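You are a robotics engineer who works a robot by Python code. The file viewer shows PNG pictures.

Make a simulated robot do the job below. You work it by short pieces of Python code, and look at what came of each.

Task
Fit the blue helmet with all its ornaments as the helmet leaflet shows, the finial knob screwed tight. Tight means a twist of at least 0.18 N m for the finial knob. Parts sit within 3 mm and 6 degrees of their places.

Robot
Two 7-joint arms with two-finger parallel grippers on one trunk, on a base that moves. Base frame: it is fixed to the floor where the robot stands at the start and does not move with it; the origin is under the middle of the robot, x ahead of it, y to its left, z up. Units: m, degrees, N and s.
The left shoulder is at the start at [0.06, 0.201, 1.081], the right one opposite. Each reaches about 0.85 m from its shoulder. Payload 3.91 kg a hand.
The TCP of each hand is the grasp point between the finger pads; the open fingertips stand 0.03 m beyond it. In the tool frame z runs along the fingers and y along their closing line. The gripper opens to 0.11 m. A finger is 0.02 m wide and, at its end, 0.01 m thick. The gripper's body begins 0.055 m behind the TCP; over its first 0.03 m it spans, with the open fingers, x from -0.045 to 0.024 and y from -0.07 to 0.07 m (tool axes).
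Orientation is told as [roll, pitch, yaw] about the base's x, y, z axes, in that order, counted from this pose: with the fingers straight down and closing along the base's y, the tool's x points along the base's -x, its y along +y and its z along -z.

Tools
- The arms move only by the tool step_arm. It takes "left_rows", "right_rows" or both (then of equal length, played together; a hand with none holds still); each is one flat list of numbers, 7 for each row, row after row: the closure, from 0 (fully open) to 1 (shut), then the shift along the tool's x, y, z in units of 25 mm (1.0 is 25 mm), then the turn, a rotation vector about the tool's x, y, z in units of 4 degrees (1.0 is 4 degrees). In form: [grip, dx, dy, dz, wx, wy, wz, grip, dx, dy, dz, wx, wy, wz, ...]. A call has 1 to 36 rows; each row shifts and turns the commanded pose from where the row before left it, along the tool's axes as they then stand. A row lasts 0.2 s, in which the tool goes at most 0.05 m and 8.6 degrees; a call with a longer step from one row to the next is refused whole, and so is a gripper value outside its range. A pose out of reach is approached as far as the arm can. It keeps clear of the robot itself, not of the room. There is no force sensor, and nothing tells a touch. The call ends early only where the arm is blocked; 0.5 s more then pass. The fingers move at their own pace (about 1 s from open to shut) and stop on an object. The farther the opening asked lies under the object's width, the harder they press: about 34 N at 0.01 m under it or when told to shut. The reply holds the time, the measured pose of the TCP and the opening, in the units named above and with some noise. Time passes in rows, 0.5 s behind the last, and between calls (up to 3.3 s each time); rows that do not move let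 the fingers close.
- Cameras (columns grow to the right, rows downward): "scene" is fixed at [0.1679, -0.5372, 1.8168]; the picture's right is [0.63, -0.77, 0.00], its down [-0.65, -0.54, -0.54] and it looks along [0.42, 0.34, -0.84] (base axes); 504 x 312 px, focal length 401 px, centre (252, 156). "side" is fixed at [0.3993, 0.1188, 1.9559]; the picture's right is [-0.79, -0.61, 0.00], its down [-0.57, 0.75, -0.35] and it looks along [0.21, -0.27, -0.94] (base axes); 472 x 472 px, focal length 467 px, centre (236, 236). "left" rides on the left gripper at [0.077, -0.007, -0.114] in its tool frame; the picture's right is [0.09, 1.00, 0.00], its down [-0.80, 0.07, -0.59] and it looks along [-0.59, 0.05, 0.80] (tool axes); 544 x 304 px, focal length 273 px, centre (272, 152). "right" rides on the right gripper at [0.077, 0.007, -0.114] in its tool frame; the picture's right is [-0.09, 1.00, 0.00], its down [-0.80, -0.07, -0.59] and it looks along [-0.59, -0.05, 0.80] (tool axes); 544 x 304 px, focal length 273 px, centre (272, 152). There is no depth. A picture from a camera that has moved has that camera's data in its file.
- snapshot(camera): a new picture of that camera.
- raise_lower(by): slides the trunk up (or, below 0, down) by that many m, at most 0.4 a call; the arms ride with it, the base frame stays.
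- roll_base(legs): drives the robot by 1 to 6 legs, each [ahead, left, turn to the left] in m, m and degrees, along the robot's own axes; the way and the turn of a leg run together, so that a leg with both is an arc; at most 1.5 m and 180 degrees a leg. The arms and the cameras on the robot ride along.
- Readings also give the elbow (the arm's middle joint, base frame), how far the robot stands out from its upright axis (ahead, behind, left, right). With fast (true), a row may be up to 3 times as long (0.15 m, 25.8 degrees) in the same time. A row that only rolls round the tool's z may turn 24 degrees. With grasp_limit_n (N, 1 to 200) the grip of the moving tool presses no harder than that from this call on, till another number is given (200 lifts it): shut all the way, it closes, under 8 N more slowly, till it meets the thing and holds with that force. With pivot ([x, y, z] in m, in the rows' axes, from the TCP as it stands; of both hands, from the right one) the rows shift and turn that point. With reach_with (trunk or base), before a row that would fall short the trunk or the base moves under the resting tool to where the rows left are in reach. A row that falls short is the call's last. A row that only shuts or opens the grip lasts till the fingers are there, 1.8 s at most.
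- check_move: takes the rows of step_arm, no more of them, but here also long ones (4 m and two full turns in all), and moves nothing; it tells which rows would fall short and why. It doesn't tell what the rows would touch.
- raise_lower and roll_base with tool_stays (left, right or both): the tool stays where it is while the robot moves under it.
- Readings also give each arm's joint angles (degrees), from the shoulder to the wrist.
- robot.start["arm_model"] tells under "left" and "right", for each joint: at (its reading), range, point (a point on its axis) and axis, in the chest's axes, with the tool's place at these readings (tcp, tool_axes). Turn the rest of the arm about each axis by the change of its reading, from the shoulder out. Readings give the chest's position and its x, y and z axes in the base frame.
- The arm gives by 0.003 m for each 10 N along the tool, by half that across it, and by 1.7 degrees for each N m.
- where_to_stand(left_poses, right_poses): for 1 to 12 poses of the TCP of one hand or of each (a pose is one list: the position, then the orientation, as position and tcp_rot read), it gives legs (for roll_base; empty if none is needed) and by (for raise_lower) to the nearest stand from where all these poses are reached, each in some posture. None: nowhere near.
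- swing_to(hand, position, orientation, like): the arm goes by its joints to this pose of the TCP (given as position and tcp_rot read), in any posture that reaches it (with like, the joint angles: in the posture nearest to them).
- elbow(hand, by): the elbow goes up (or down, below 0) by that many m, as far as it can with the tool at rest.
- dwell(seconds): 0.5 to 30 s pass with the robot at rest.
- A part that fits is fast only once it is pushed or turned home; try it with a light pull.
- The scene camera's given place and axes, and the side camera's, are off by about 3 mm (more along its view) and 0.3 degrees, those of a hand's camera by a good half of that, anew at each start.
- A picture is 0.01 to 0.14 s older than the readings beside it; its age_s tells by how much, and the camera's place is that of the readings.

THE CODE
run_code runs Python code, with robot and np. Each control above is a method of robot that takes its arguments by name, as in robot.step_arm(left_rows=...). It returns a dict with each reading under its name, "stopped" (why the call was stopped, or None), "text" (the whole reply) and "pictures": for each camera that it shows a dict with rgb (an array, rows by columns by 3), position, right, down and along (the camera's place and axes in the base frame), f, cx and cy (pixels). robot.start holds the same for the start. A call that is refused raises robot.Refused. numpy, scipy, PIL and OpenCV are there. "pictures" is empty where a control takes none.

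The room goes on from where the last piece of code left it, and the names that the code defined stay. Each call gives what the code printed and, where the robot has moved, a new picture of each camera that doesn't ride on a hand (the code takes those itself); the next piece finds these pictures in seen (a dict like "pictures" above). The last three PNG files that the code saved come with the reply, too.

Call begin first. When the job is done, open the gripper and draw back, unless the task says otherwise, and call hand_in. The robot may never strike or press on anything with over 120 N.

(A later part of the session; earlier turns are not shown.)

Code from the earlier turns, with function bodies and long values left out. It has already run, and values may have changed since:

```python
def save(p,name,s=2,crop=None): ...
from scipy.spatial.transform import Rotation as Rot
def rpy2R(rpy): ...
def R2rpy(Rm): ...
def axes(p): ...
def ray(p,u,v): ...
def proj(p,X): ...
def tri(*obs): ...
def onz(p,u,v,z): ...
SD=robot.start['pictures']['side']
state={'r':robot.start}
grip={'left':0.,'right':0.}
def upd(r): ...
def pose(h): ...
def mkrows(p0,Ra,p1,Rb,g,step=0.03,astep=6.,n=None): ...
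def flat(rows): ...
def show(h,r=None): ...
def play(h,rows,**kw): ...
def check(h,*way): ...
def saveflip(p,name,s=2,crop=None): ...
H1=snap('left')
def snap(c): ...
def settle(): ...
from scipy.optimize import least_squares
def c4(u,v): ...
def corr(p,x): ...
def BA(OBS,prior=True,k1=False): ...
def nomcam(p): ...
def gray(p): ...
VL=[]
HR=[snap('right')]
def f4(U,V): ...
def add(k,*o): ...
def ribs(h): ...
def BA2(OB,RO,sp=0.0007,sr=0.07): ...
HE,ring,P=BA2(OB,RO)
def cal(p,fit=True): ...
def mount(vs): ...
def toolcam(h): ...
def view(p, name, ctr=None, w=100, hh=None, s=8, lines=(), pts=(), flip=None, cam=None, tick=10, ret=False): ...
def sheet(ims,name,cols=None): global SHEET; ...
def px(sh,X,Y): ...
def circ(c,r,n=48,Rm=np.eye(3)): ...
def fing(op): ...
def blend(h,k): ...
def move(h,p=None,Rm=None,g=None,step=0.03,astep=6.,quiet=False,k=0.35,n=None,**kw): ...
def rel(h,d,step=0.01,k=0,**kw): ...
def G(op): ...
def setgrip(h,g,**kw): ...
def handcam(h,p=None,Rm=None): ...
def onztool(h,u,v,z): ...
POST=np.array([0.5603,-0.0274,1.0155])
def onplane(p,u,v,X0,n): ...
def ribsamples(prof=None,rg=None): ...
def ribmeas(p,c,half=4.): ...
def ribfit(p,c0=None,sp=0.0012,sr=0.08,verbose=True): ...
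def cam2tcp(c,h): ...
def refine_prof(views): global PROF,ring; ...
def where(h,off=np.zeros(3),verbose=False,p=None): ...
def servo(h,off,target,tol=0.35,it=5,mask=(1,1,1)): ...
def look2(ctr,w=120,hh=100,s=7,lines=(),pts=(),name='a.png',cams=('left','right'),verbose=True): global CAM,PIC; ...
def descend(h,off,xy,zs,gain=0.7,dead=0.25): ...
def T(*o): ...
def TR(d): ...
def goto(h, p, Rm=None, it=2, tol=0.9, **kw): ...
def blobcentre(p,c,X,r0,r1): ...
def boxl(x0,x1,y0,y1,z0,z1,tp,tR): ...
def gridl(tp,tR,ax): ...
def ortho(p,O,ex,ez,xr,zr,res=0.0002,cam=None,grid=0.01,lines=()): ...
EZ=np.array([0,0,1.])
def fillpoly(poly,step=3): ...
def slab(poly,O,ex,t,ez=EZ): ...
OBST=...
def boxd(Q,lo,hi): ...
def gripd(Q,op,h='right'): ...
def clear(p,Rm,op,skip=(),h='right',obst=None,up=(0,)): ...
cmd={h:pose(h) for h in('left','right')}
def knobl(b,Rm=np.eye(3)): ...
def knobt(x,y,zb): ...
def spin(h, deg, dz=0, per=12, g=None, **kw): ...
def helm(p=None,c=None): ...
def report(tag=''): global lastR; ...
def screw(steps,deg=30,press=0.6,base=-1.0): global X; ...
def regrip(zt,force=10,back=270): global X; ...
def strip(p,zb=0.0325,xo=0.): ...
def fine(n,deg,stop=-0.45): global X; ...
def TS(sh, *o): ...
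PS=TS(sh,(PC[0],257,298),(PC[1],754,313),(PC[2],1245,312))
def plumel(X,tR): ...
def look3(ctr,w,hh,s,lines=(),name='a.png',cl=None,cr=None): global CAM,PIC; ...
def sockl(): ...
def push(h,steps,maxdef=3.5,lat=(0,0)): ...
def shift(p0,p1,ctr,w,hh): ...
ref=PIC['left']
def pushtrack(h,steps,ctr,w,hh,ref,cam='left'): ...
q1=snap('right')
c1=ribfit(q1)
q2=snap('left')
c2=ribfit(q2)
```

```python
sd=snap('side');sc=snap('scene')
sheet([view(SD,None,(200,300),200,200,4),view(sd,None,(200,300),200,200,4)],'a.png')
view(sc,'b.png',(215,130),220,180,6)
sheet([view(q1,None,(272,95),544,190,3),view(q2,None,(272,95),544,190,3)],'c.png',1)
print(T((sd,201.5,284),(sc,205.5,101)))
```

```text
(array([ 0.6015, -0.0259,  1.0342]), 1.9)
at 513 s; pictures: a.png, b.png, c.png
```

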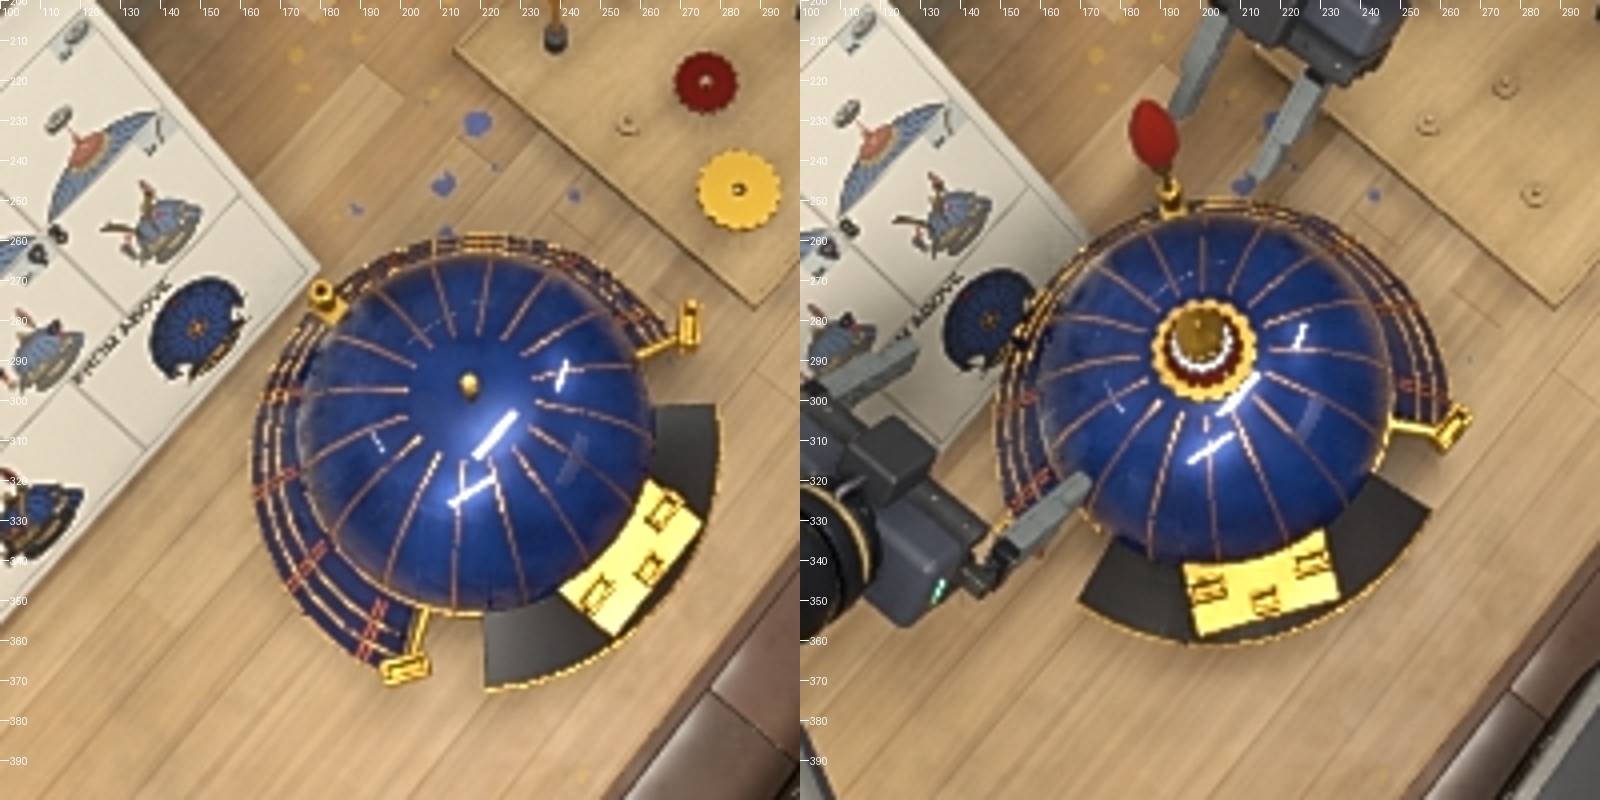

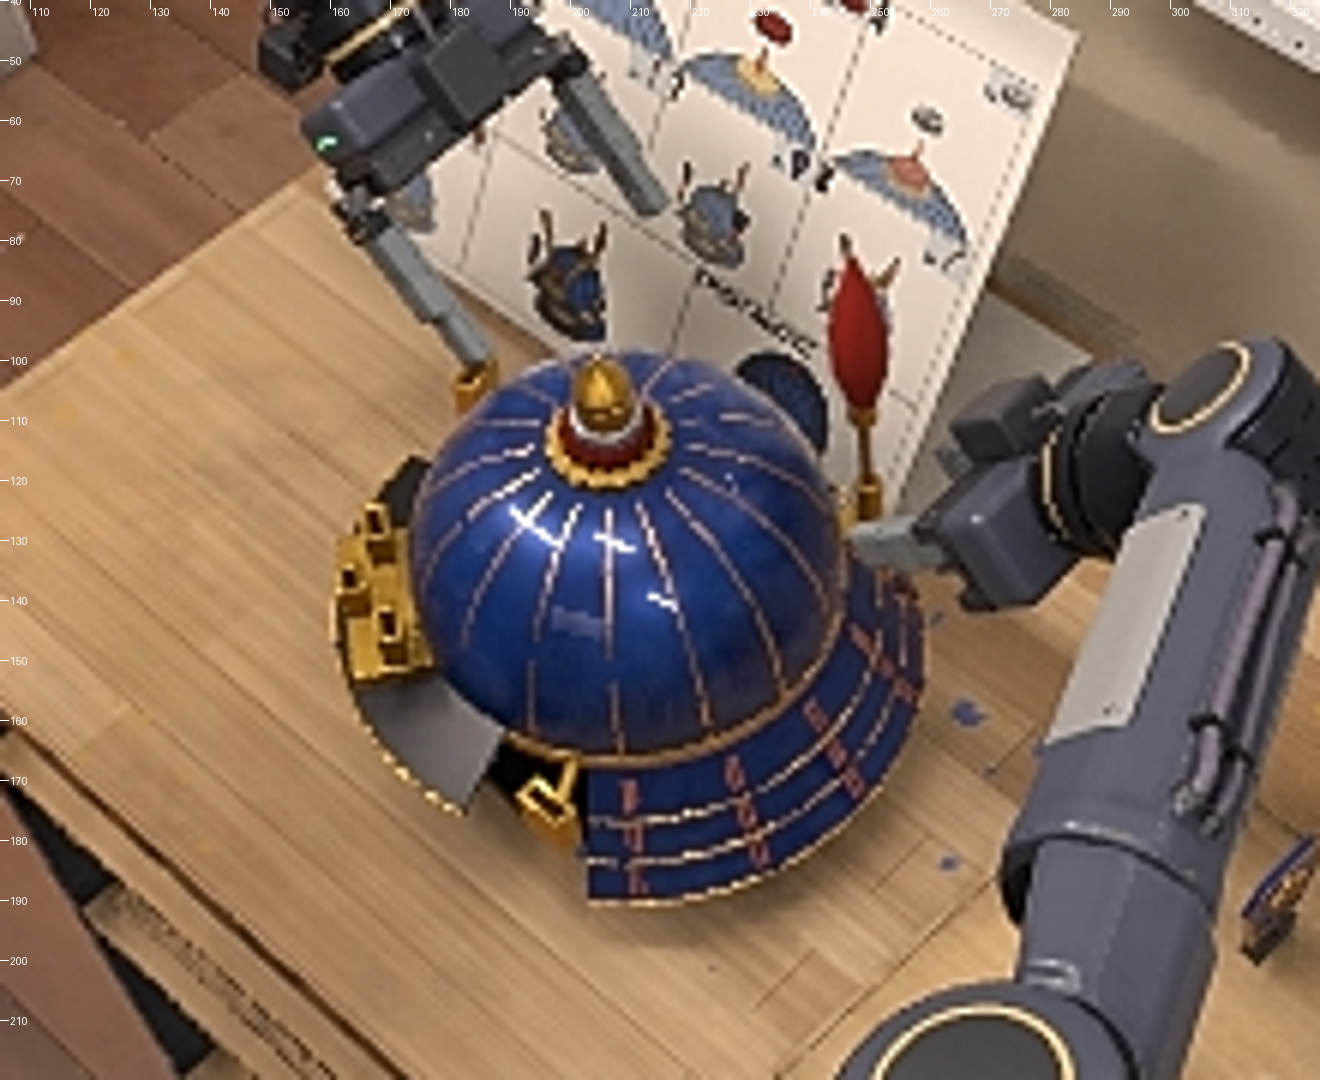

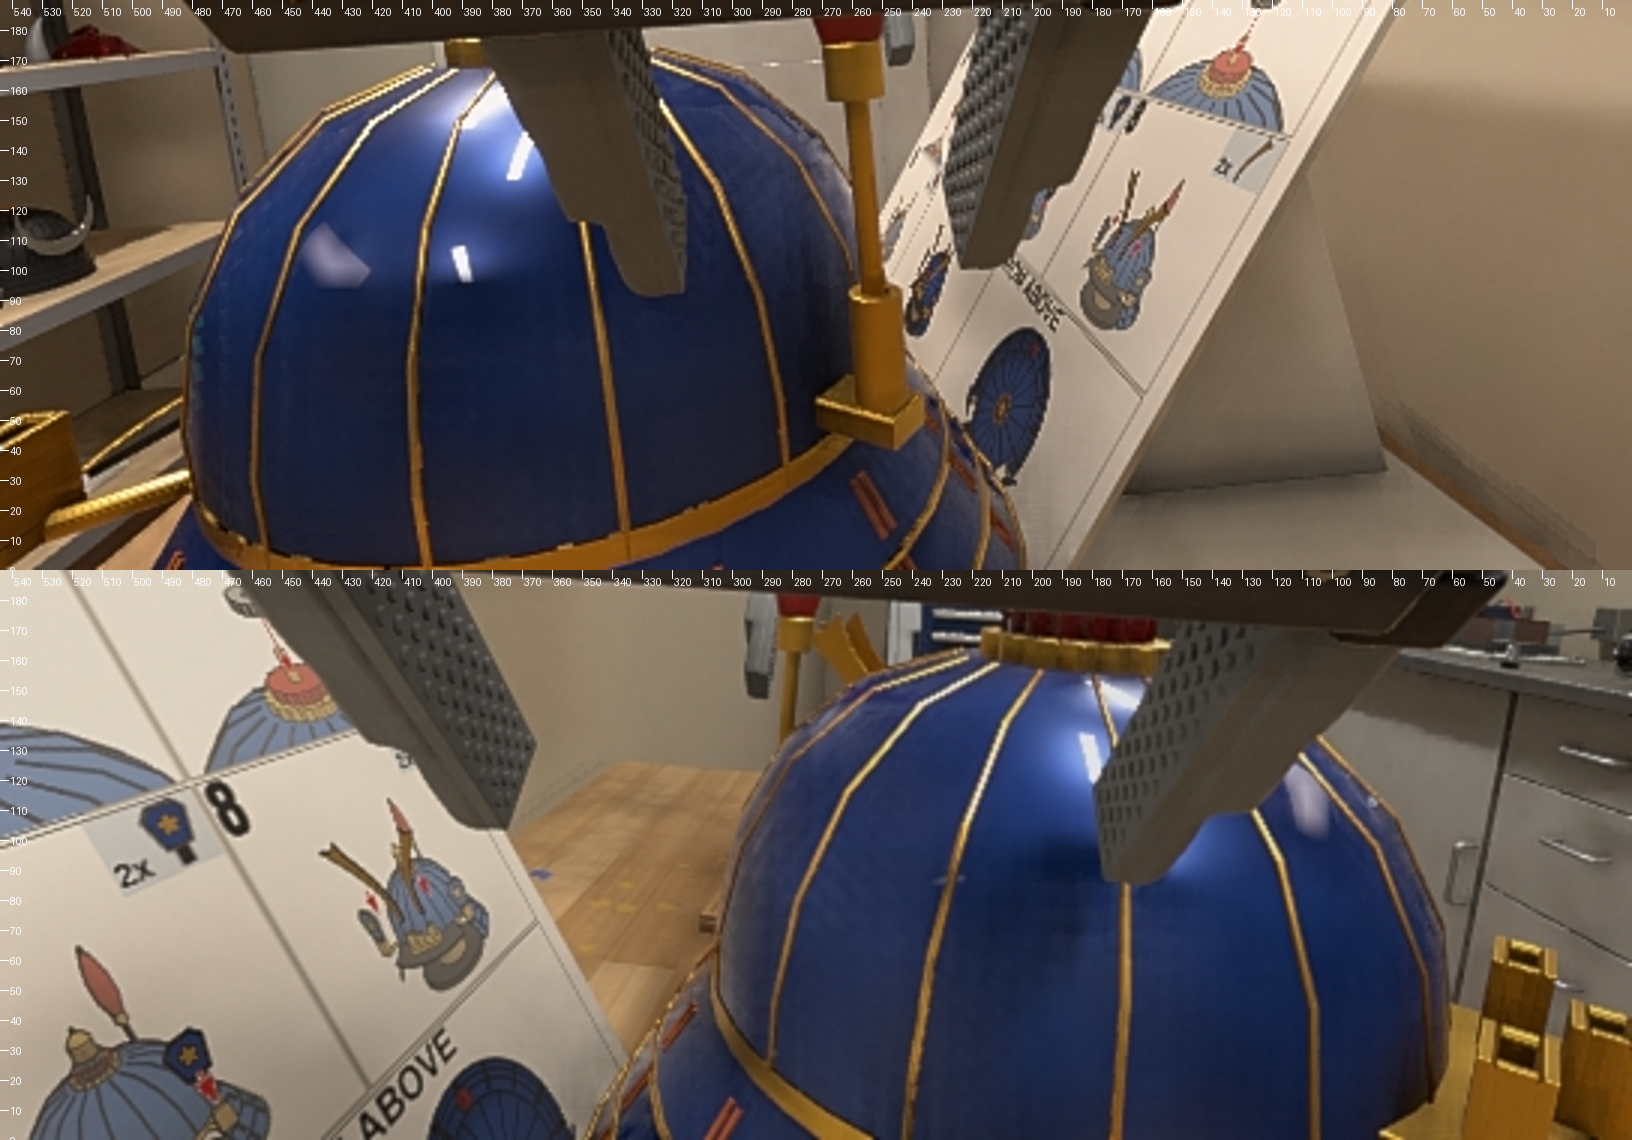

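```python
ring0=ring.copy();PS0=PS.copy();POST0=POST.copy()
for h in('right','left'):
    cmd[h]=pose(h);move(h,cmd[h][0]-cmd[h][1][:,2]*0.07,step=0.015)
def fit_helmet(pics,init,tilt=False):
    global ring
    ring=ring.copy();ring[[0,1,4]]=init
    for half in(5.,3.,2.):
        data=[];S0=ribsamples()[0]
        for p in pics:
            c=cal(p);M=ribmeas(p,c,half)
            if len(M)>5: data.append((c,[int(np.argmin(np.linalg.norm(S0-m[0],axis=1))) for m in M],np.array([m[1] for m in M]),np.array([m[2] for m in M]),.0007 if p['cam'] in('left','right') else .001))
        def f(x):
            rg=ring.copy();rg[[0,1,4]]+=x[:3];S=ribsamples(None,rg)[0];C=np.r_[rg[:2],.9]
            S=(S-C)@Rot.from_rotvec([x[3],x[4],0]).as_matrix().T+C+[0,0,x[5]]
            o=[x[3:6]/(1. if tilt else 1e-6)]
            for i,(c,idx,n,q,sp) in enumerate(data):
                d=x[6+6*i:12+6*i];o+=[np.sum((proj(corr(c,d),S[idx])-q)*n,1)/0.35,d[:3]/sp,d[3:]/np.radians(.05)]
            return np.concatenate(o)
        s=least_squares(f,np.zeros(6+6*len(data)),x_scale=1e-3,loss='soft_l1');ring[[0,1,4]]+=s.x[:3]
    print('n',[len(d[1]) for d in data],'rms',np.sqrt(np.mean(s.fun**2)).round(2),'centre',ring[:2],'shift mm',((ring-ring0)[:2]*1e3).round(1),'turn',np.degrees(ring[4]-ring0[4]).round(2),'tilt',np.degrees(s.x[3:5]).round(2),'dz',round(s.x[5]*1e3,1))
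def H(X):
    # a point of the helmet in its first pose -> where it is now
    Rz=Rot.from_euler('z',ring[4]-ring0[4]).as_matrix();return (np.asarray(X)-np.r_[ring0[:2],0])@Rz.T+np.r_[ring[:2],0]
sd=snap('side');sc=snap('scene')
ps=T((sd,192.6,247),(sc,249.8,120.5));print('socket',ps)
c=onz(cal(sd),200.9,287.6,0.988);print(c,np.degrees(np.arctan2(*(ps[0]-c)[1::-1])))
fit_helmet([sd,sc],[c[0],c[1],ring0[4]+np.arctan2(*(ps[0]-c)[1::-1])-np.arctan2(*(PS0-POST0)[1::-1])])
fit_helmet([sd,sc,q1,q2],ring[[0,1,4]],tilt=True)
sheet([view(p,None,np.r_[ring[:2],.93],130,130,6,pts=np.r_[ribsamples()[0][::3],[H(PS0)]]) for p in(sd,sc)],'a.png')
```

```text
right [0.6802, -0.1994, 1.0196] [0.5, -44.9, 89.4] err [ 2.   1.7 -0.6] [0. 0. 0.] op 0.0503 J [32.7, 62.4, 59.6, 52.9, -25.5, 81.2, -81.7] t 514.9
left [0.6738, 0.1424, 1.0292] [0.2, -44.9, -90.1] err [-0.5  1.5  0.4] [ 0.1 -0.1  0.1] op 0.1103 J [18.3, 51.8, 27.8, 59.5, 3.6, 72.0, -91.4] t 516.2
socket (array([ 0.6939, -0.0984,  0.9232]), 0.2)
[ 0.6034 -0.0243  0.988 ] -39.33594437443428
n [56, 19] rms 0.37 centre [ 0.6039 -0.0256] shift mm [43.9  1.8] turn -35.96 tilt [-0. -0.] dz -0.0
n [51, 17, 58, 69] rms 0.47 centre [ 0.603  -0.0247] shift mm [43.   2.7] turn -35.96 tilt [-0.24 -0.09] dz 0.2
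at 516 s; pictures: scene, side, a.png
```

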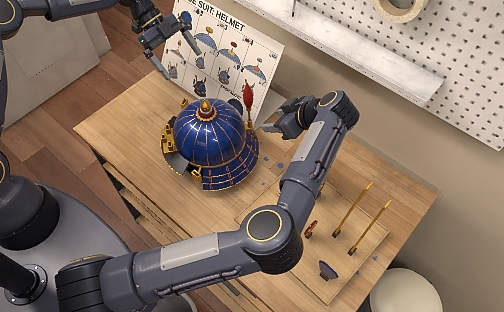

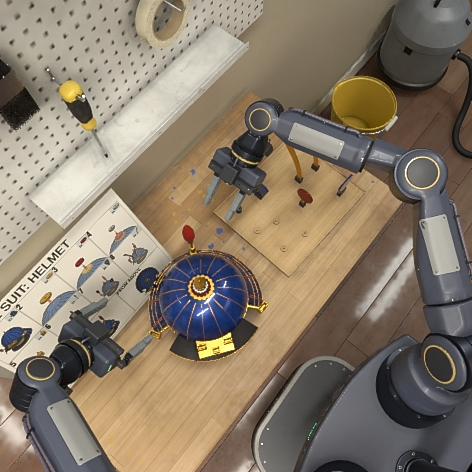

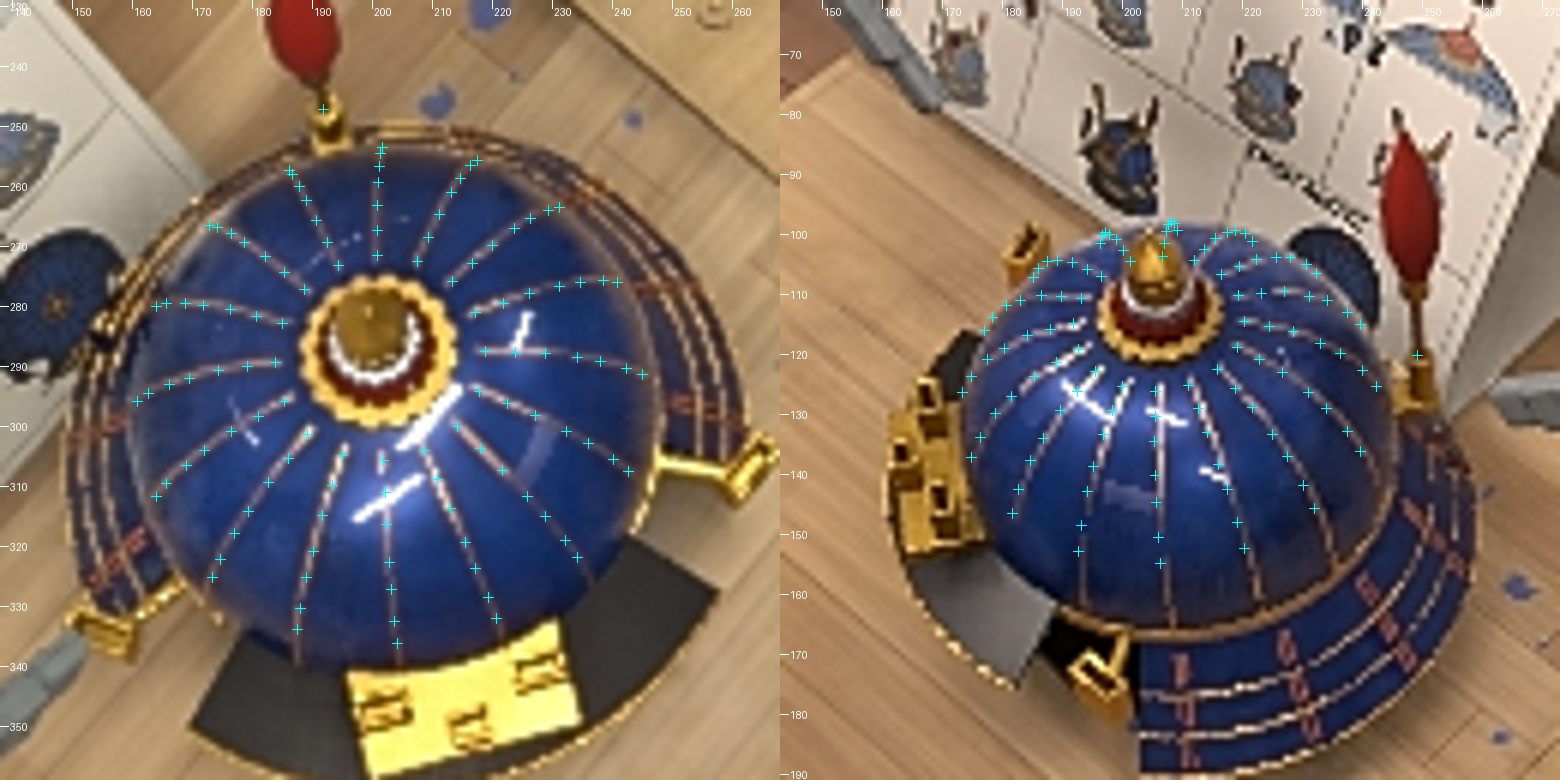

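```python
def HF(q,rg=None):
    # helmet frame (x to its back, y to the robot's left at the start, z absolute) -> base frame
    rg=ring if rg is None else rg;Rz=Rot.from_euler('z',rg[4]-np.pi/16).as_matrix();return np.asarray(q,float)@Rz.T+np.r_[rg[:2],0]
def HFinv(X,rg=None):
    rg=ring if rg is None else rg;Rz=Rot.from_euler('z',rg[4]-np.pi/16).as_matrix();return (np.asarray(X)-np.r_[rg[:2],0])@Rz
def rect(cx,cy,z,a,b,ang=0):
    c,s=np.cos(ang),np.sin(ang);return np.array([[cx+c*i*a-s*j*b,cy+s*i*a+c*j*b,z] for i,j in[(1,1),(1,-1),(-1,-1),(-1,1),(1,1)]])
picks=[(HR[0],'hl',[(449,486),(533,491),(522,534),(433,528)]),(HR[0],'c',[(556,561),(628,566),(620,611),(545,604)]),(HR[0],'hr',[(690,513),(777,519),(772,563),(682,556)]),
(HR[4],'c',[(269,494),(311,493),(294,540),(251,542)]),(HR[4],'hr',[(294,568),(337,566),(319,630),(272,633)]),
(VL[0],'c',[(1263,483),(1300,484),(1316,528),(1275,528)]),(VL[0],'hl',[(1232,550),(1272,551),(1288,611),(1247,610)]),
(HR[0],'sr',[(1168,392),(1188,415),(1105,457),(1085,430)]),(HR[1],'sr',[(1281,656),(1319,685),(1251,745),(1217,713)]),(HR[1],'sl',[(272,707),(336,762),(299,791),(233,741)])]
H1['cam']='left'
def socks(x):
    return {'hl':rect(x[0],x[1],x[2],x[3],x[4]),'hr':rect(x[0],-x[1],x[2],x[3],x[4]),'c':rect(x[5],0,x[6],x[7],x[8]),
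            'sl':rect(x[9],x[10],x[11],x[12],x[13],x[14]),'sr':rect(x[9],-x[10],x[11],x[12],x[13],-x[14])}
PK=[(cal(p),k,np.array([f4(*uv) for uv in l])) for p,k,l in picks]
PK.append((cal(H1),'sl',np.array([(544-u/3,304-v/3) for u,v in[(990,726),(1022,745),(977,799),(944,777)]])))
def f(x):
    S=socks(x);o=[]
    for c,k,q in PK:
        pr=proj(c,HF(S[k][:4],ring0));o.append((pr[np.argmin(np.linalg.norm(pr[None]-pr.mean(0)-(q-q.mean(0))[:,None],axis=2),1)]-q).ravel())
    return np.concatenate(o)
s=least_squares(f,[-.113,.03,.915,.006,.011,-.132,.915,.006,.008,-.05,.125,.89,.006,.014,np.radians(-45)],x_scale=1e-3,loss='soft_l1');SK=s.x
print(np.sqrt(np.mean(s.fun**2)),(SK[:14]*1e3).round(1),np.degrees(SK[14]))
def sockl(rg=None): return [HF(v,rg) for v in socks(SK).values()]
sheet([view(p,None,HF([-.12,0,.91],ring0),150,90,5,lines=sockl(ring0)) for p in(HR[0],HR[4],VL[0],HR[3])],'a.png',2)
check('left',([0.55,0.22,1.03],[0,-35,-60]),([0.43,0.17,0.95],[0,-40,-45]),([0.43,0.16,0.85],[0,-45,-45]))
```

```text
0.5961616998407033 [-111.5   28.8  920.7    5.3   10.  -125.9  920.4    5.3    8.3  -55.7  125.4  901.9    5.1   13. ] -34.102826068130234
every row is in reach
at 516 s; pictures: scene, side, a.png
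```

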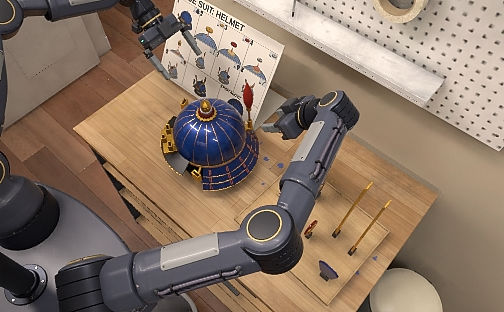

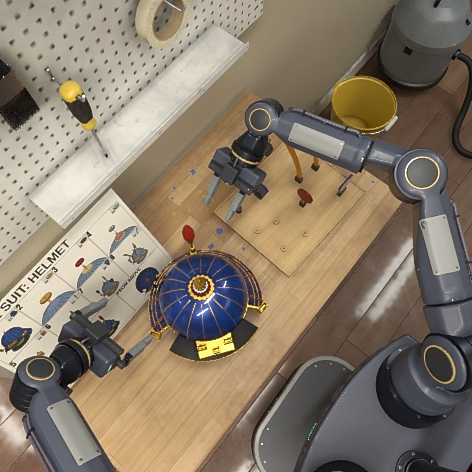

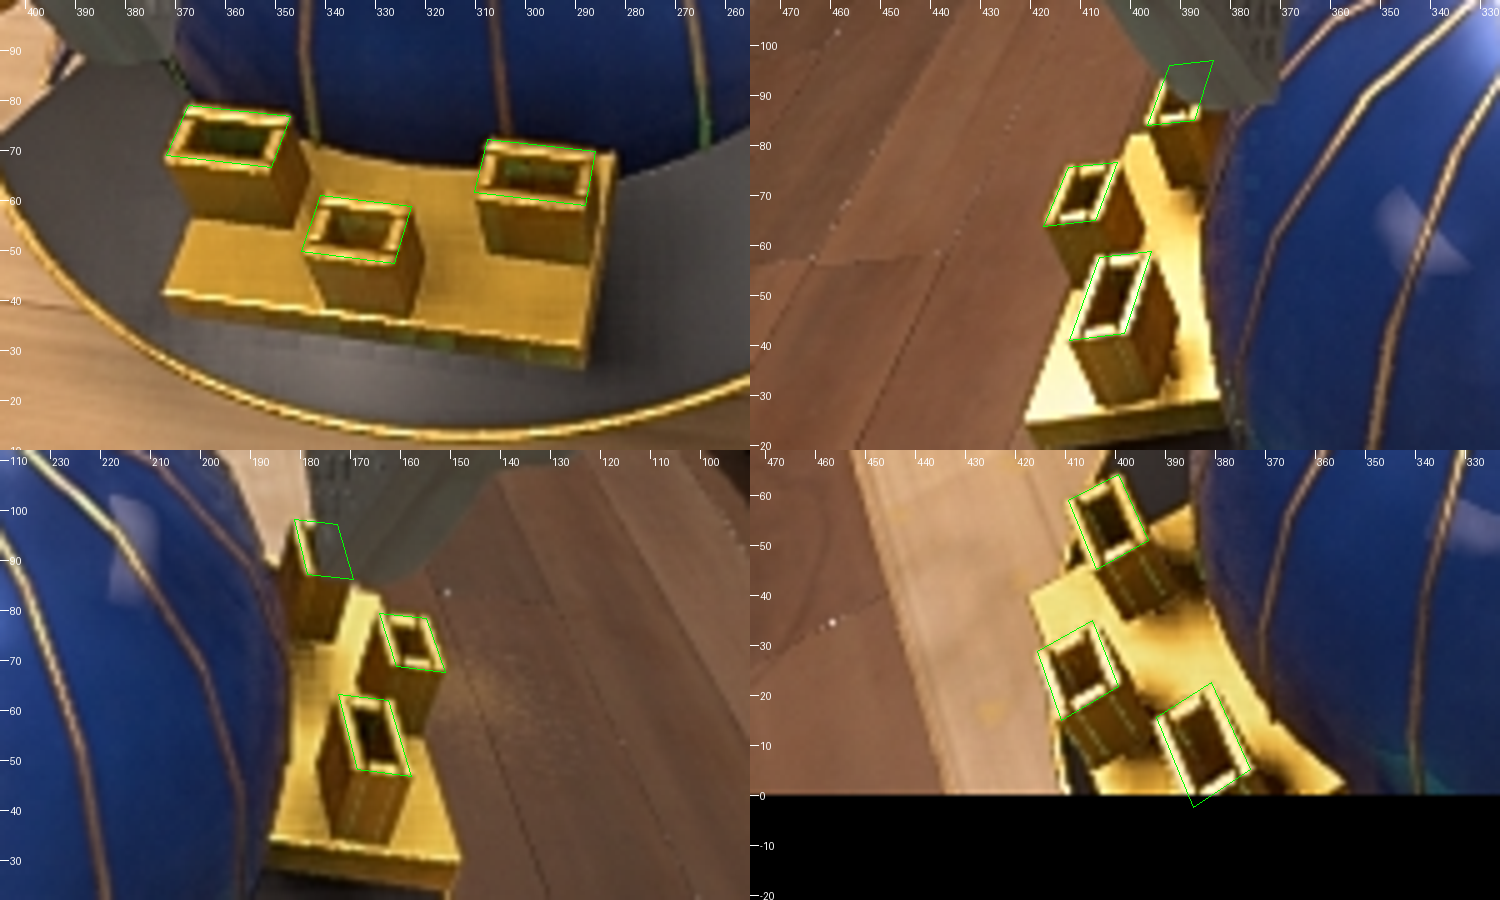

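```python
def ringpts(r,z,a0=0,a1=360,step=.004):
    a=np.radians(np.linspace(a0,a1,max(4,int(np.radians(a1-a0)*r/step)+1)));return np.c_[r*np.cos(a),r*np.sin(a),z+0*a]
def revolve(prof,a0=0,a1=360,step=.004):
    prof=np.array(prof);out=[]
    for a,b in zip(prof[:-1],prof[1:]):
        for t in np.linspace(0,1,int(np.linalg.norm(b-a)/step)+2): out.append(ringpts(*(a+(b-a)*t),a0,a1,step))
    return np.concatenate(out)
def boxpts(rc,z0,z1):
    return np.array([np.r_[(a+(b-a)*t)[:2],z] for a,b in zip(rc[:-1],rc[1:]) for t in np.linspace(0,1,6) for z in np.linspace(z0,z1,5)])
S_=socks(SK);psH=HFinv(PS0,ring0)
HELM={'dome':revolve([(.03,.981),(.0343,.9815),(.063,.972),(.086,.951),(.102,.919),(.106,.88)]),
'guard':revolve([(.106,.885),(.142,.815)],-112,112,.006),'visor':revolve([(.106,.888),(.152,.868)],130,230,.005),
'knob':revolve([(.028,.981),(.028,.988),(.022,.996),(.013,1.004),(.013,1.022),(.008,1.031),(.002,1.042)]),
'plume':revolve([(.0065,.895),(.0065,.923),(.004,.924),(.006,.968),(.010,.98),(.017,1.005),(.018,1.03),(.007,1.08)])+np.r_[psH[:2],0]}
for k,v in S_.items(): HELM['s_'+k]=boxpts(v,v[0,2]-.02,v[0,2])
del OBST['plume'];del OBST['knob']
A_,B_,C_=np.array([.712,-.068,.785]),np.array([.734,.352,.785]),np.array([.869,-.072,1.053])
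OBST['leaflet']=np.array([A_+(B_-A_)*s+(C_-A_)*t for s in np.linspace(0,1,45) for t in np.linspace(0,1,35)])
OBST['shelf']=np.array([[.815+(y+.47)*.055,y,z] for y in np.arange(-.48,.25,.01) for z in(1.15,1.17,1.19)])
OBST['bench']=np.array([[x,y,.781] for x in np.arange(.37,.9,.012) for y in np.arange(-.6,.36,.012)])
def allobst(): return {**OBST,**{k:HF(v) for k,v in HELM.items()}}
HELD={'left':None,'right':None}
from scipy.spatial import cKDTree
def pathclear(h,p0,Ra,p1,Rb,op,skip=()):
    ob={k:v for k,v in allobst().items() if k not in skip};X=np.concatenate(list(ob.values()));lab=np.concatenate([[k]*len(v) for k,v in ob.items()])
    rv=Rot.from_matrix(Ra.T@Rb).as_rotvec();n=int(max(np.linalg.norm(p1-p0)/.005,np.linalg.norm(rv)/.04))+2;best=(9,)
    tree=cKDTree(X) if HELD[h] is not None else None
    for t in np.linspace(0,1,n):
        p=p0+(p1-p0)*t;Rm=Ra@Rot.from_rotvec(rv*t).as_matrix();m=np.where(np.linalg.norm(X-(p-Rm[:,2]*.1),axis=1)<.22)[0]
        if len(m):
            for nme,d in gripd((X[m]-p)@Rm,op,h).items():
                if d.min()<best[0]: best=(round(float(d.min()),4),str(lab[m[d.argmin()]]),nme,round(t,2))
        if tree is not None:
            d,i=tree.query(p+HELD[h]@Rm.T)
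            if d.min()<best[0]: best=(round(float(d.min()),4),str(lab[i[d.argmin()]]),'held',round(t,2))
    return best
_move=move
def move(h,p=None,Rm=None,g=None,margin=0.008,skip=(),**kw):
    p0,Ra=cmd[h];p1=p0 if p is None else np.array(p,float);Rb=Ra if Rm is None else (rpy2R(Rm) if np.shape(Rm)==(3,) else Rm)
    if margin is not None:
        op=state['r'][h+'_opening'];ops=[op] if g is None or g==1 else [op,(op+.11*(1-g))/2,.11*(1-g)]
        b=min(pathclear(h,p0,Ra,p1,Rb,o,skip) for o in ops)
        if b[0]<margin: raise RuntimeError('too close: %s'%(b,))
        if not kw.get('quiet'): print('[clear',b,']',end=' ')
    return _move(h,p1,Rb,g,**kw)
def rel(h,d,step=0.01,k=0,margin=None,**kw): return move(h,cmd[h][0]+np.array(d,float)/1e3,step=step,k=k,margin=margin,**kw)
move('left',[0.55,0.22,1.03],[0,-35,-60]);move('left',[0.43,0.17,0.95],[0,-40,-45]);move('left',[0.44,0.15,0.85],[0,-45,-42]);settle()
q3=snap('left');view(q3,'a.png',(272,95),400,190,4,pts=np.r_[HF(HELM['visor'])[::9],HF(HELM['guard'])[::25]])
```

```text
[clear (0.0829, 'dome', 'tip', np.float64(0.0)) ] left [0.5507, 0.2212, 1.031] [-0.1, -35.2, -59.8] err [0.7 1.2 1. ] [-0.2 -0.   0.1] op 0.1103 J [29.5, 20.1, 22.5, 102.9, 8.6, 43.5, -77.7] t 518.5
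[clear (9,) ] left [0.4318, 0.1672, 0.9518] [0.2, -40.0, -45.1] err [ 1.8 -2.8  1.8] [ 0.1 -0.1  0. ] op 0.1103 J [53.0, 19.1, 45.6, 139.5, 34.1, 1.9, -95.9] t 520.2
[clear (0.0408, 'bench', 'tip', np.float64(1.0)) ] left [0.4425, 0.1495, 0.8503] [0.1, -45.1, -42.1] err [ 2.5 -0.5  0.3] [-0.  -0.1 -0. ] op 0.1103 J [60.3, 57.2, 45.5, 138.4, 17.0, -27.2, -102.7] t 521.3
at 522 s; pictures: scene, side, a.png
```

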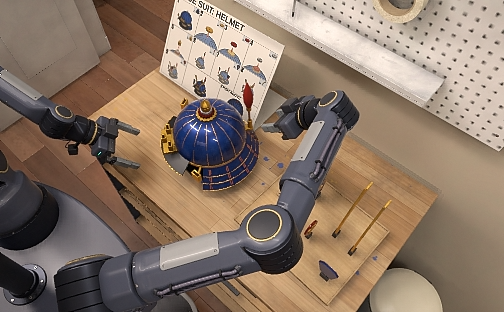

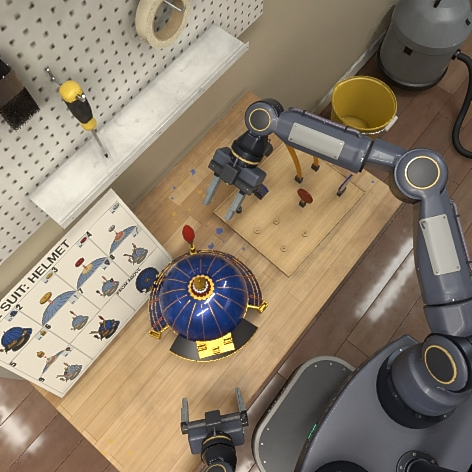

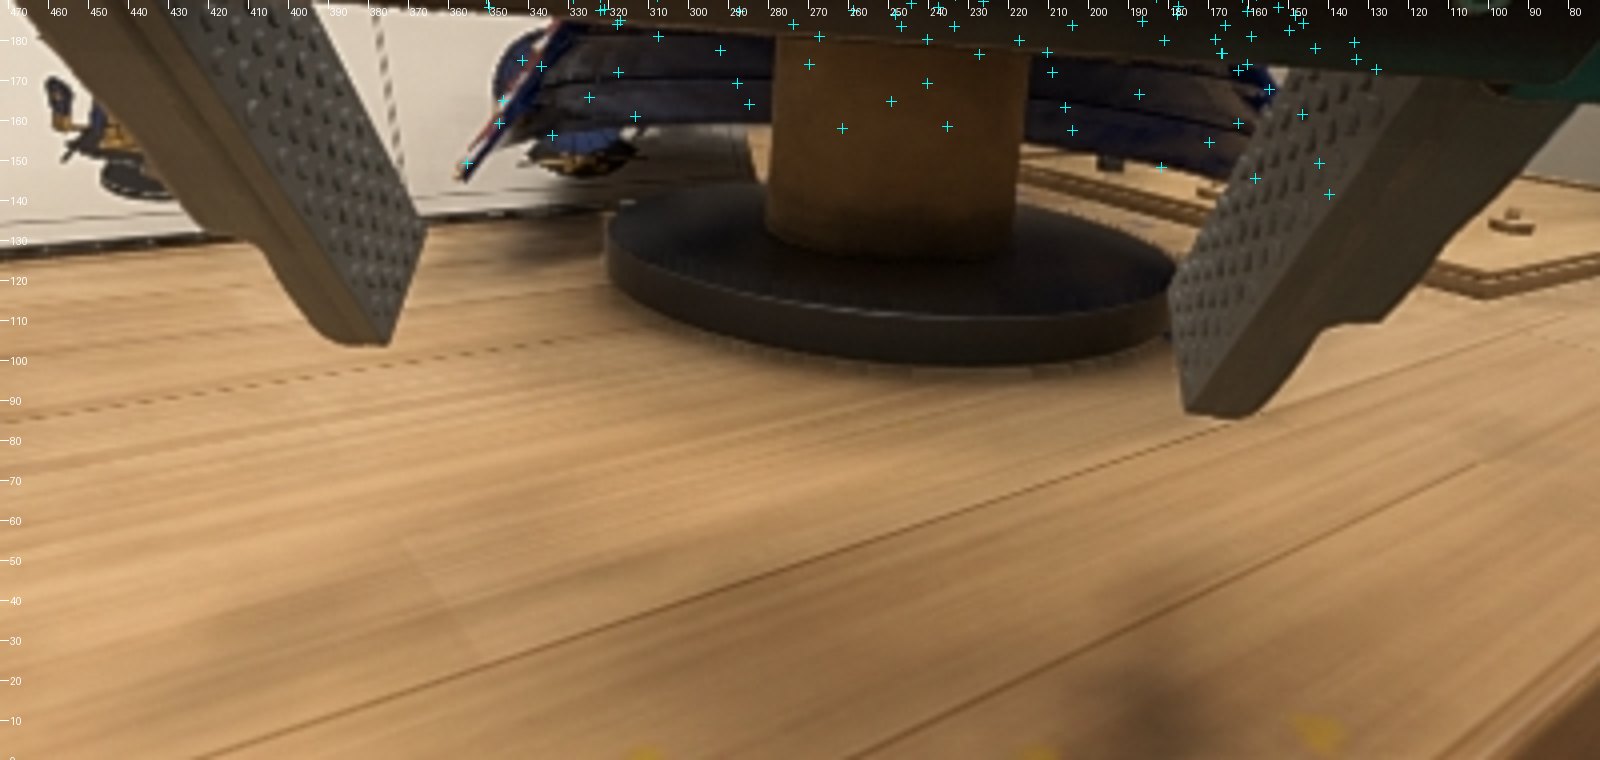

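```python
print('column centre px',proj(cal(q3),np.r_[ring[:2],.81]),'base r', np.linalg.norm(onz(cal(q3),245,99,.78)[:2]-ring[:2]))
HELM['base']=revolve([(.04,.88),(.04,.795),(.087,.795),(.087,.78)])
psi=np.degrees(ring[4])-11.25
Rg=rpy2R([0,-15,psi]);pg=HF([-.1135,0,.906])-Rg[:,2]*.03;print(pg,psi)
move('left',[0.43,0.16,0.96],[0,-35,-42])
move('left',pg-Rg[:,2]*.06,Rg,g=G(0.10));settle()
X,tR,c,p=where('left',verbose=True);print(X-cmd['left'][0])
view(p,'a.png',(272,95),300,190,5,lines=sockl(),cam=c)
```

```text
column centre px [248.5884 140.8753] base r 0.08446649117256805
[0.5081 0.0508 0.935 ] -38.48550931204987
[clear (0.0409, 'bench', 'tip', np.float64(0.0)) ] left [0.4296, 0.159, 0.9589] [-0.2, -34.7, -41.9] err [-0.4 -1.  -1.1] [ 0.1  0.3 -0. ] op 0.1103 J [17.6, 13.0, 13.8, 139.1, 44.2, 4.9, -94.6] t 523.8
[clear (0.0458, 'dome', 'tip', np.float64(1.0)) ] left [0.4966, 0.0585, 0.992] [0.0, -14.9, -38.2] err [ 0.6 -1.9 -0.9] [0.1 0.1 0.3] op 0.1001 J [-53.1, 32.5, -38.7, 111.5, 10.2, 34.7, -27.9] t 525.6
left ribs 59 rms 0.18 shift mm [ 0.  -0.3  1. ] rot [-0.01 -0.02  0.01]
[ 0.0001 -0.0019 -0.    ]
at 526 s; pictures: scene, side, a.png
```

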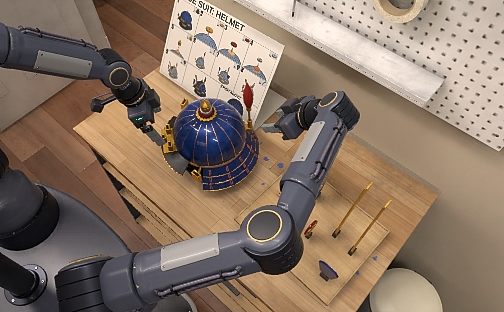

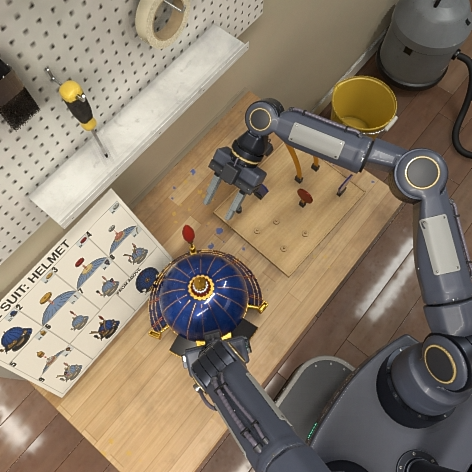

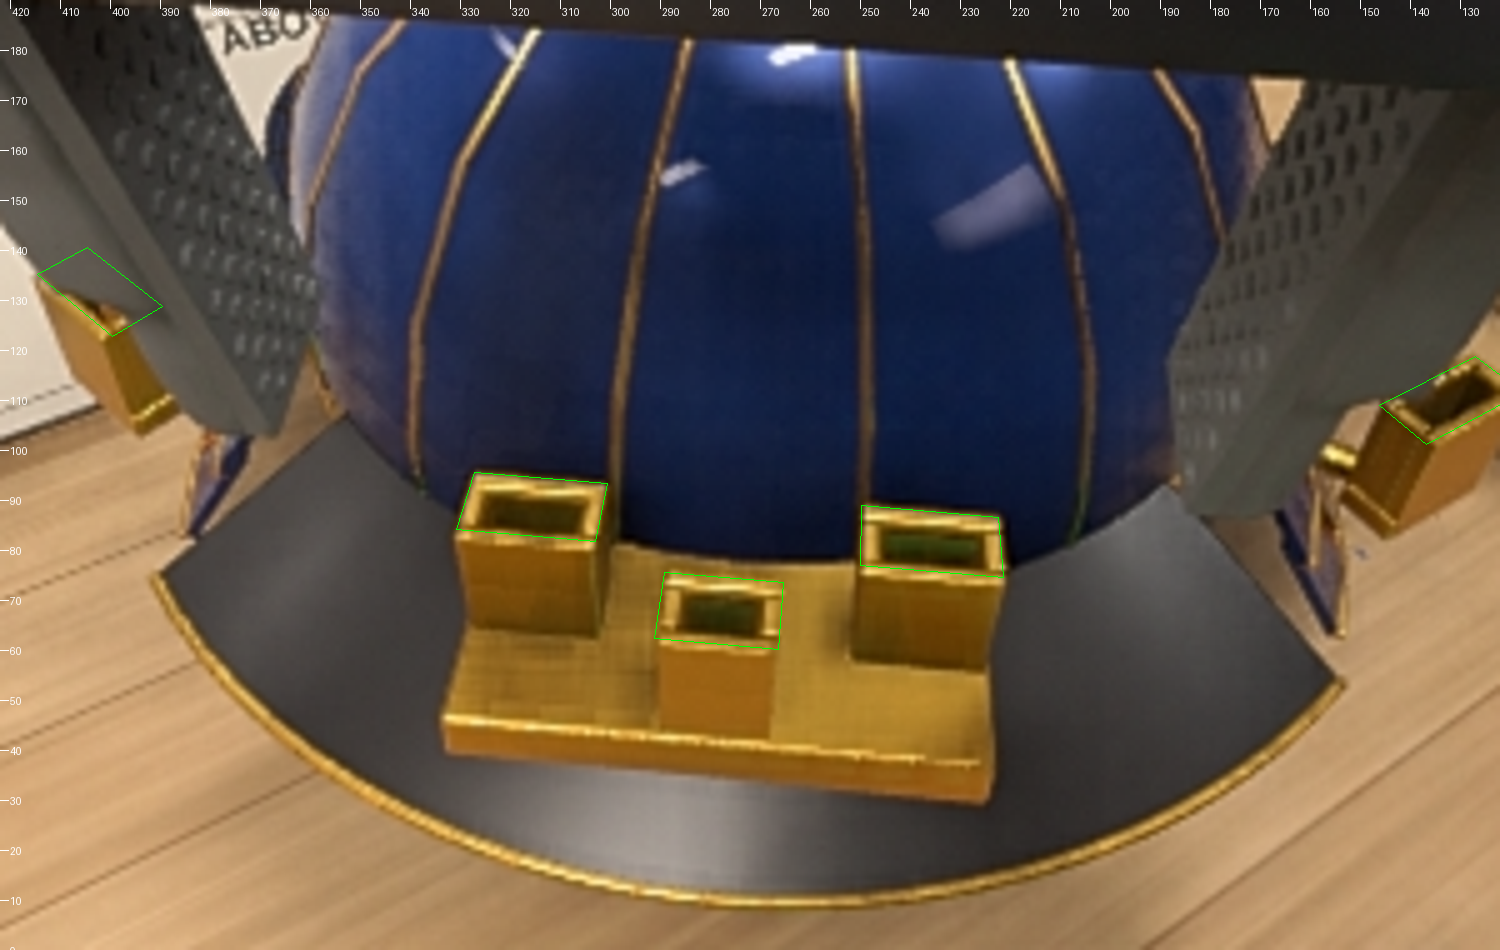

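```python
move('left',pg+[0,.0012,0],Rg,step=0.008,margin=0.003,k=0);settle()
X,tR,c,p=where('left',verbose=True);e=(pg-X)*1e3;print(e)
rel('left',e*.8);settle();X,tR,c,p=where('left');print((pg-X)*1e3,R2rpy(tR))
def carried(p,Rm,dxy,dyaw):
    Rz=Rot.from_euler('z',dyaw,degrees=True).as_matrix();C=np.r_[ring[:2],0]
    return Rz@(p-C)+C+np.r_[dxy,0],Rz@Rm
D=ring0[:2]-ring[:2];A=np.degrees(ring0[4]-ring[4])
check('left',*[carried(*cmd['left'],D*a,A*b) for a,b in[(.5,0),(1,.25),(1,.5),(1,.75),(1,1)]])
view(p,'a.png',(272,110),300,150,5,lines=sockl(),cam=c)
```

```text
[clear (0.0103, 's_hr', 'tip', np.float64(1.0)) ] left [0.5073, 0.0523, 0.9353] [0.1, -15.0, -38.4] err [-0.8  0.3  0.3] [ 0.1 -0.1  0.1] op 0.1001 J [-45.1, 40.1, -32.0, 111.9, 14.0, 25.5, -31.7] t 528.3
few ribs 7
[ 1.5746 -2.5613  0.2464]
left [0.5089, 0.052, 0.9342] [0.0, -15.0, -38.3] err [-0.5  2.1 -1. ] [0.  0.  0.2] op 0.1001 J [-44.8, 40.4, -31.9, 111.3, 14.0, 25.8, -31.8] t 530.0
[-1.6205 -0.5481 -1.1614] [ -0.09   -14.9469 -38.3565]
every row is in reach
at 530 s; pictures: scene, side, a.png
```

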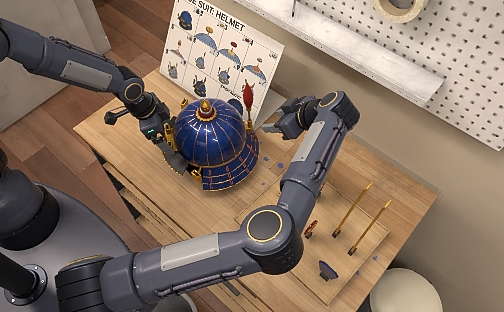

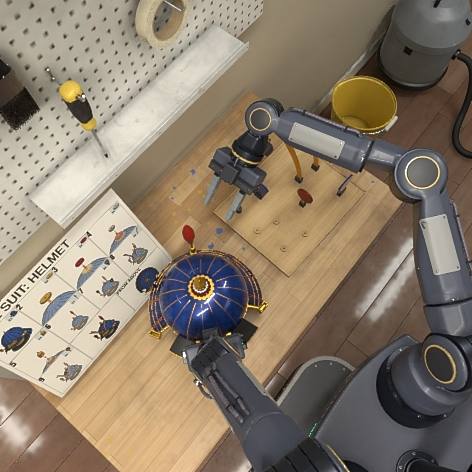

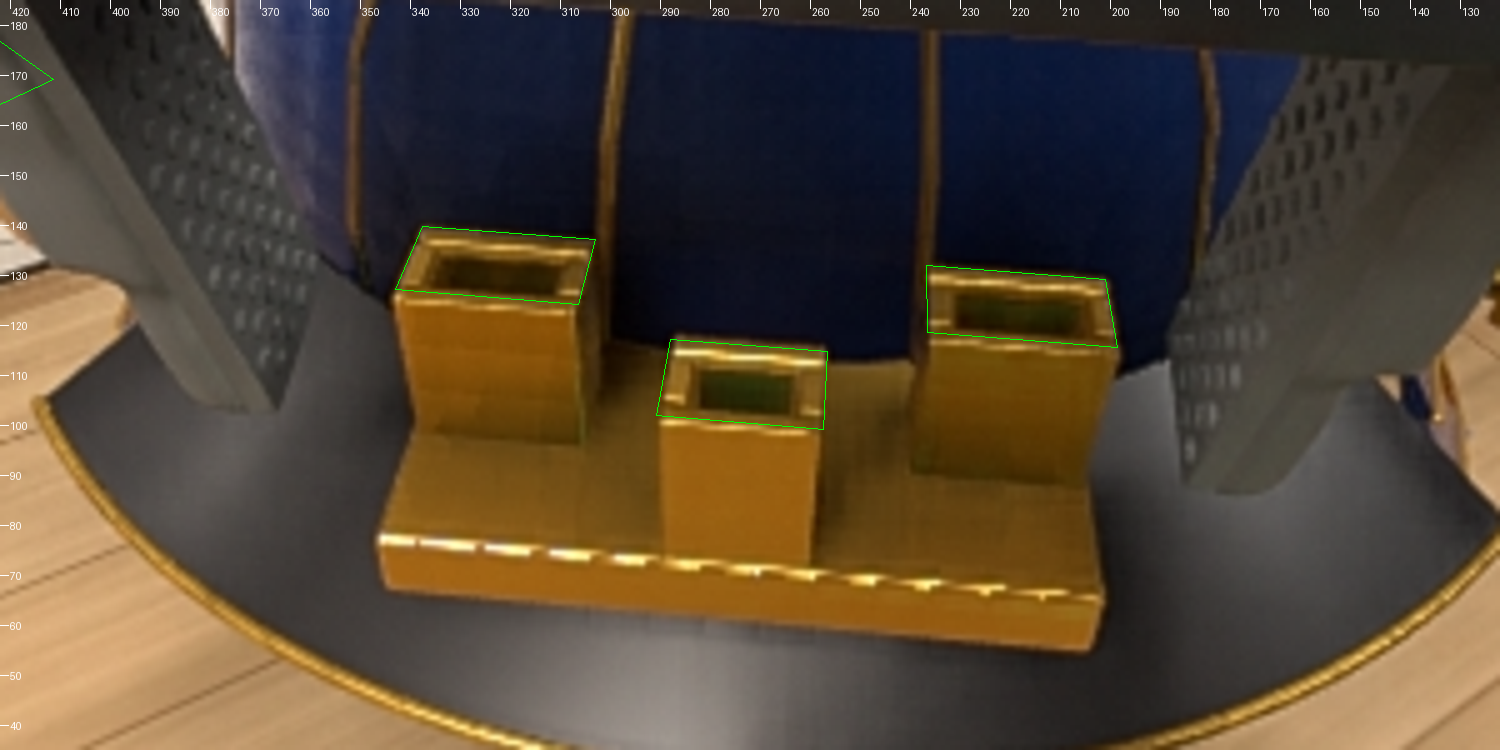

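```python
rel('left',[-1,0,-3]);setgrip('left',1,grasp_limit_n=200);settle()
g0=snap('left');P0,R0_=cmd['left']
def slide(a,b):
    p,Rm=carried(P0,R0_,D*a,A*b);move('left',p,Rm,step=0.003,astep=1.2,margin=None,k=0);settle()
    g=snap('left');print('   in hand',shift(g0,g,(273,110),50,40),shift(g0,g,(322,130),40,24));return g
g=slide(.35,0)
```

```text
left [0.509, 0.0508, 0.9327] [0.0, -15.0, -38.4] err [0.6 0.9 0.5] [0.  0.  0.1] op 0.1001 J [-44.6, 40.7, -31.6, 111.4, 14.1, 25.3, -31.8] t 530.9
left opening 0.0779 [0.5086, 0.0499, 0.932] [-0.2, -14.9, -38.4] None
left [0.5011, 0.0488, 0.9315] [0.0, -15.9, -36.0] err [ 7.8 -0.2 -0.7] [-0.5 -0.7  2.5] op 0.0779 J [-46.6, 39.8, -32.4, 114.3, 14.8, 22.6, -29.4] t 534.4
   in hand [-0.17  1.    0.98] [-0.17  0.33  0.91]
at 535 s; pictures: scene, side
```

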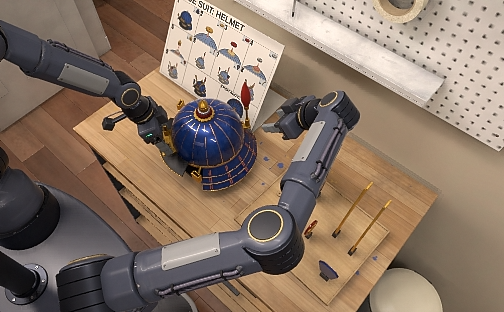

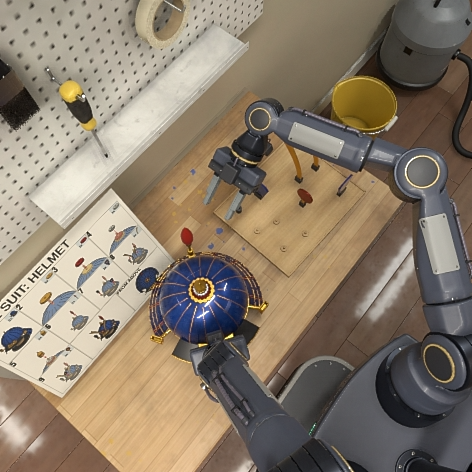

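```python
def rawmove(h,p,Rm,step,astep):
    p0,Ra=cmd[h];r=play(h,mkrows(p0,Ra,np.array(p),Rm,grip[h],step,astep));cmd[h]=(np.array(p),Rm)
    if r['stopped']: cmd[h]=pose(h);raise RuntimeError(r['stopped'])
    settle();q,Rq=pose(h);print(h,q,state['r'][h+'_tcp_rot'],'err',((q-p)*1e3).round(1),Rot.from_matrix(Rq@Rm.T).as_rotvec(degrees=True).round(1),state['r'][h+'_opening'],state['r'][h+'_joint angles'])
def slide(a,b):
    rawmove('left',*carried(P0,R0_,D*a,A*b),0.004,1.5)
    g=snap('left');s=shift(g0,g,(273,110),50,40);print('   in hand',s,shift(g0,g,(322,130),40,24));assert np.abs(s[:2]).max()<5
for a,b in[(.45,.2),(.6,.45),(.8,.7)]: slide(a,b)
```

```text
left [0.4847 0.0401 0.9316] [-0.1, -15.0, -30.0] err [ 4.3  3.8 -0.6] [-0.1  0.   1.3] 0.078 [-54.1, 41.8, -37.5, 116.1, 19.2, 22.7, -23.7]
   in hand [-0.33  0.67  0.91] [-0.33  0.17  0.87]
left [0.4664 0.0229 0.9323] [0.0, -15.0, -21.7] err [0.9 3.9 0.1] [-0.  -0.   0.6] 0.078 [-62.2, 44.4, -41.4, 117.7, 22.2, 22.1, -13.3]
   in hand [0.   0.33 0.89] [-0.33  0.    0.78]
left [0.452  0.0038 0.931 ] [0.1, -15.0, -13.5] err [ 0.8  3.4 -1.2] [ 0.1 -0.  -0.2] 0.078 [-70.0, 48.1, -45.1, 117.7, 25.5, 23.6, -2.4]
   in hand [0.   1.17 0.83] [-0.33  0.17  0.76]
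at 541 s; pictures: scene, side
```

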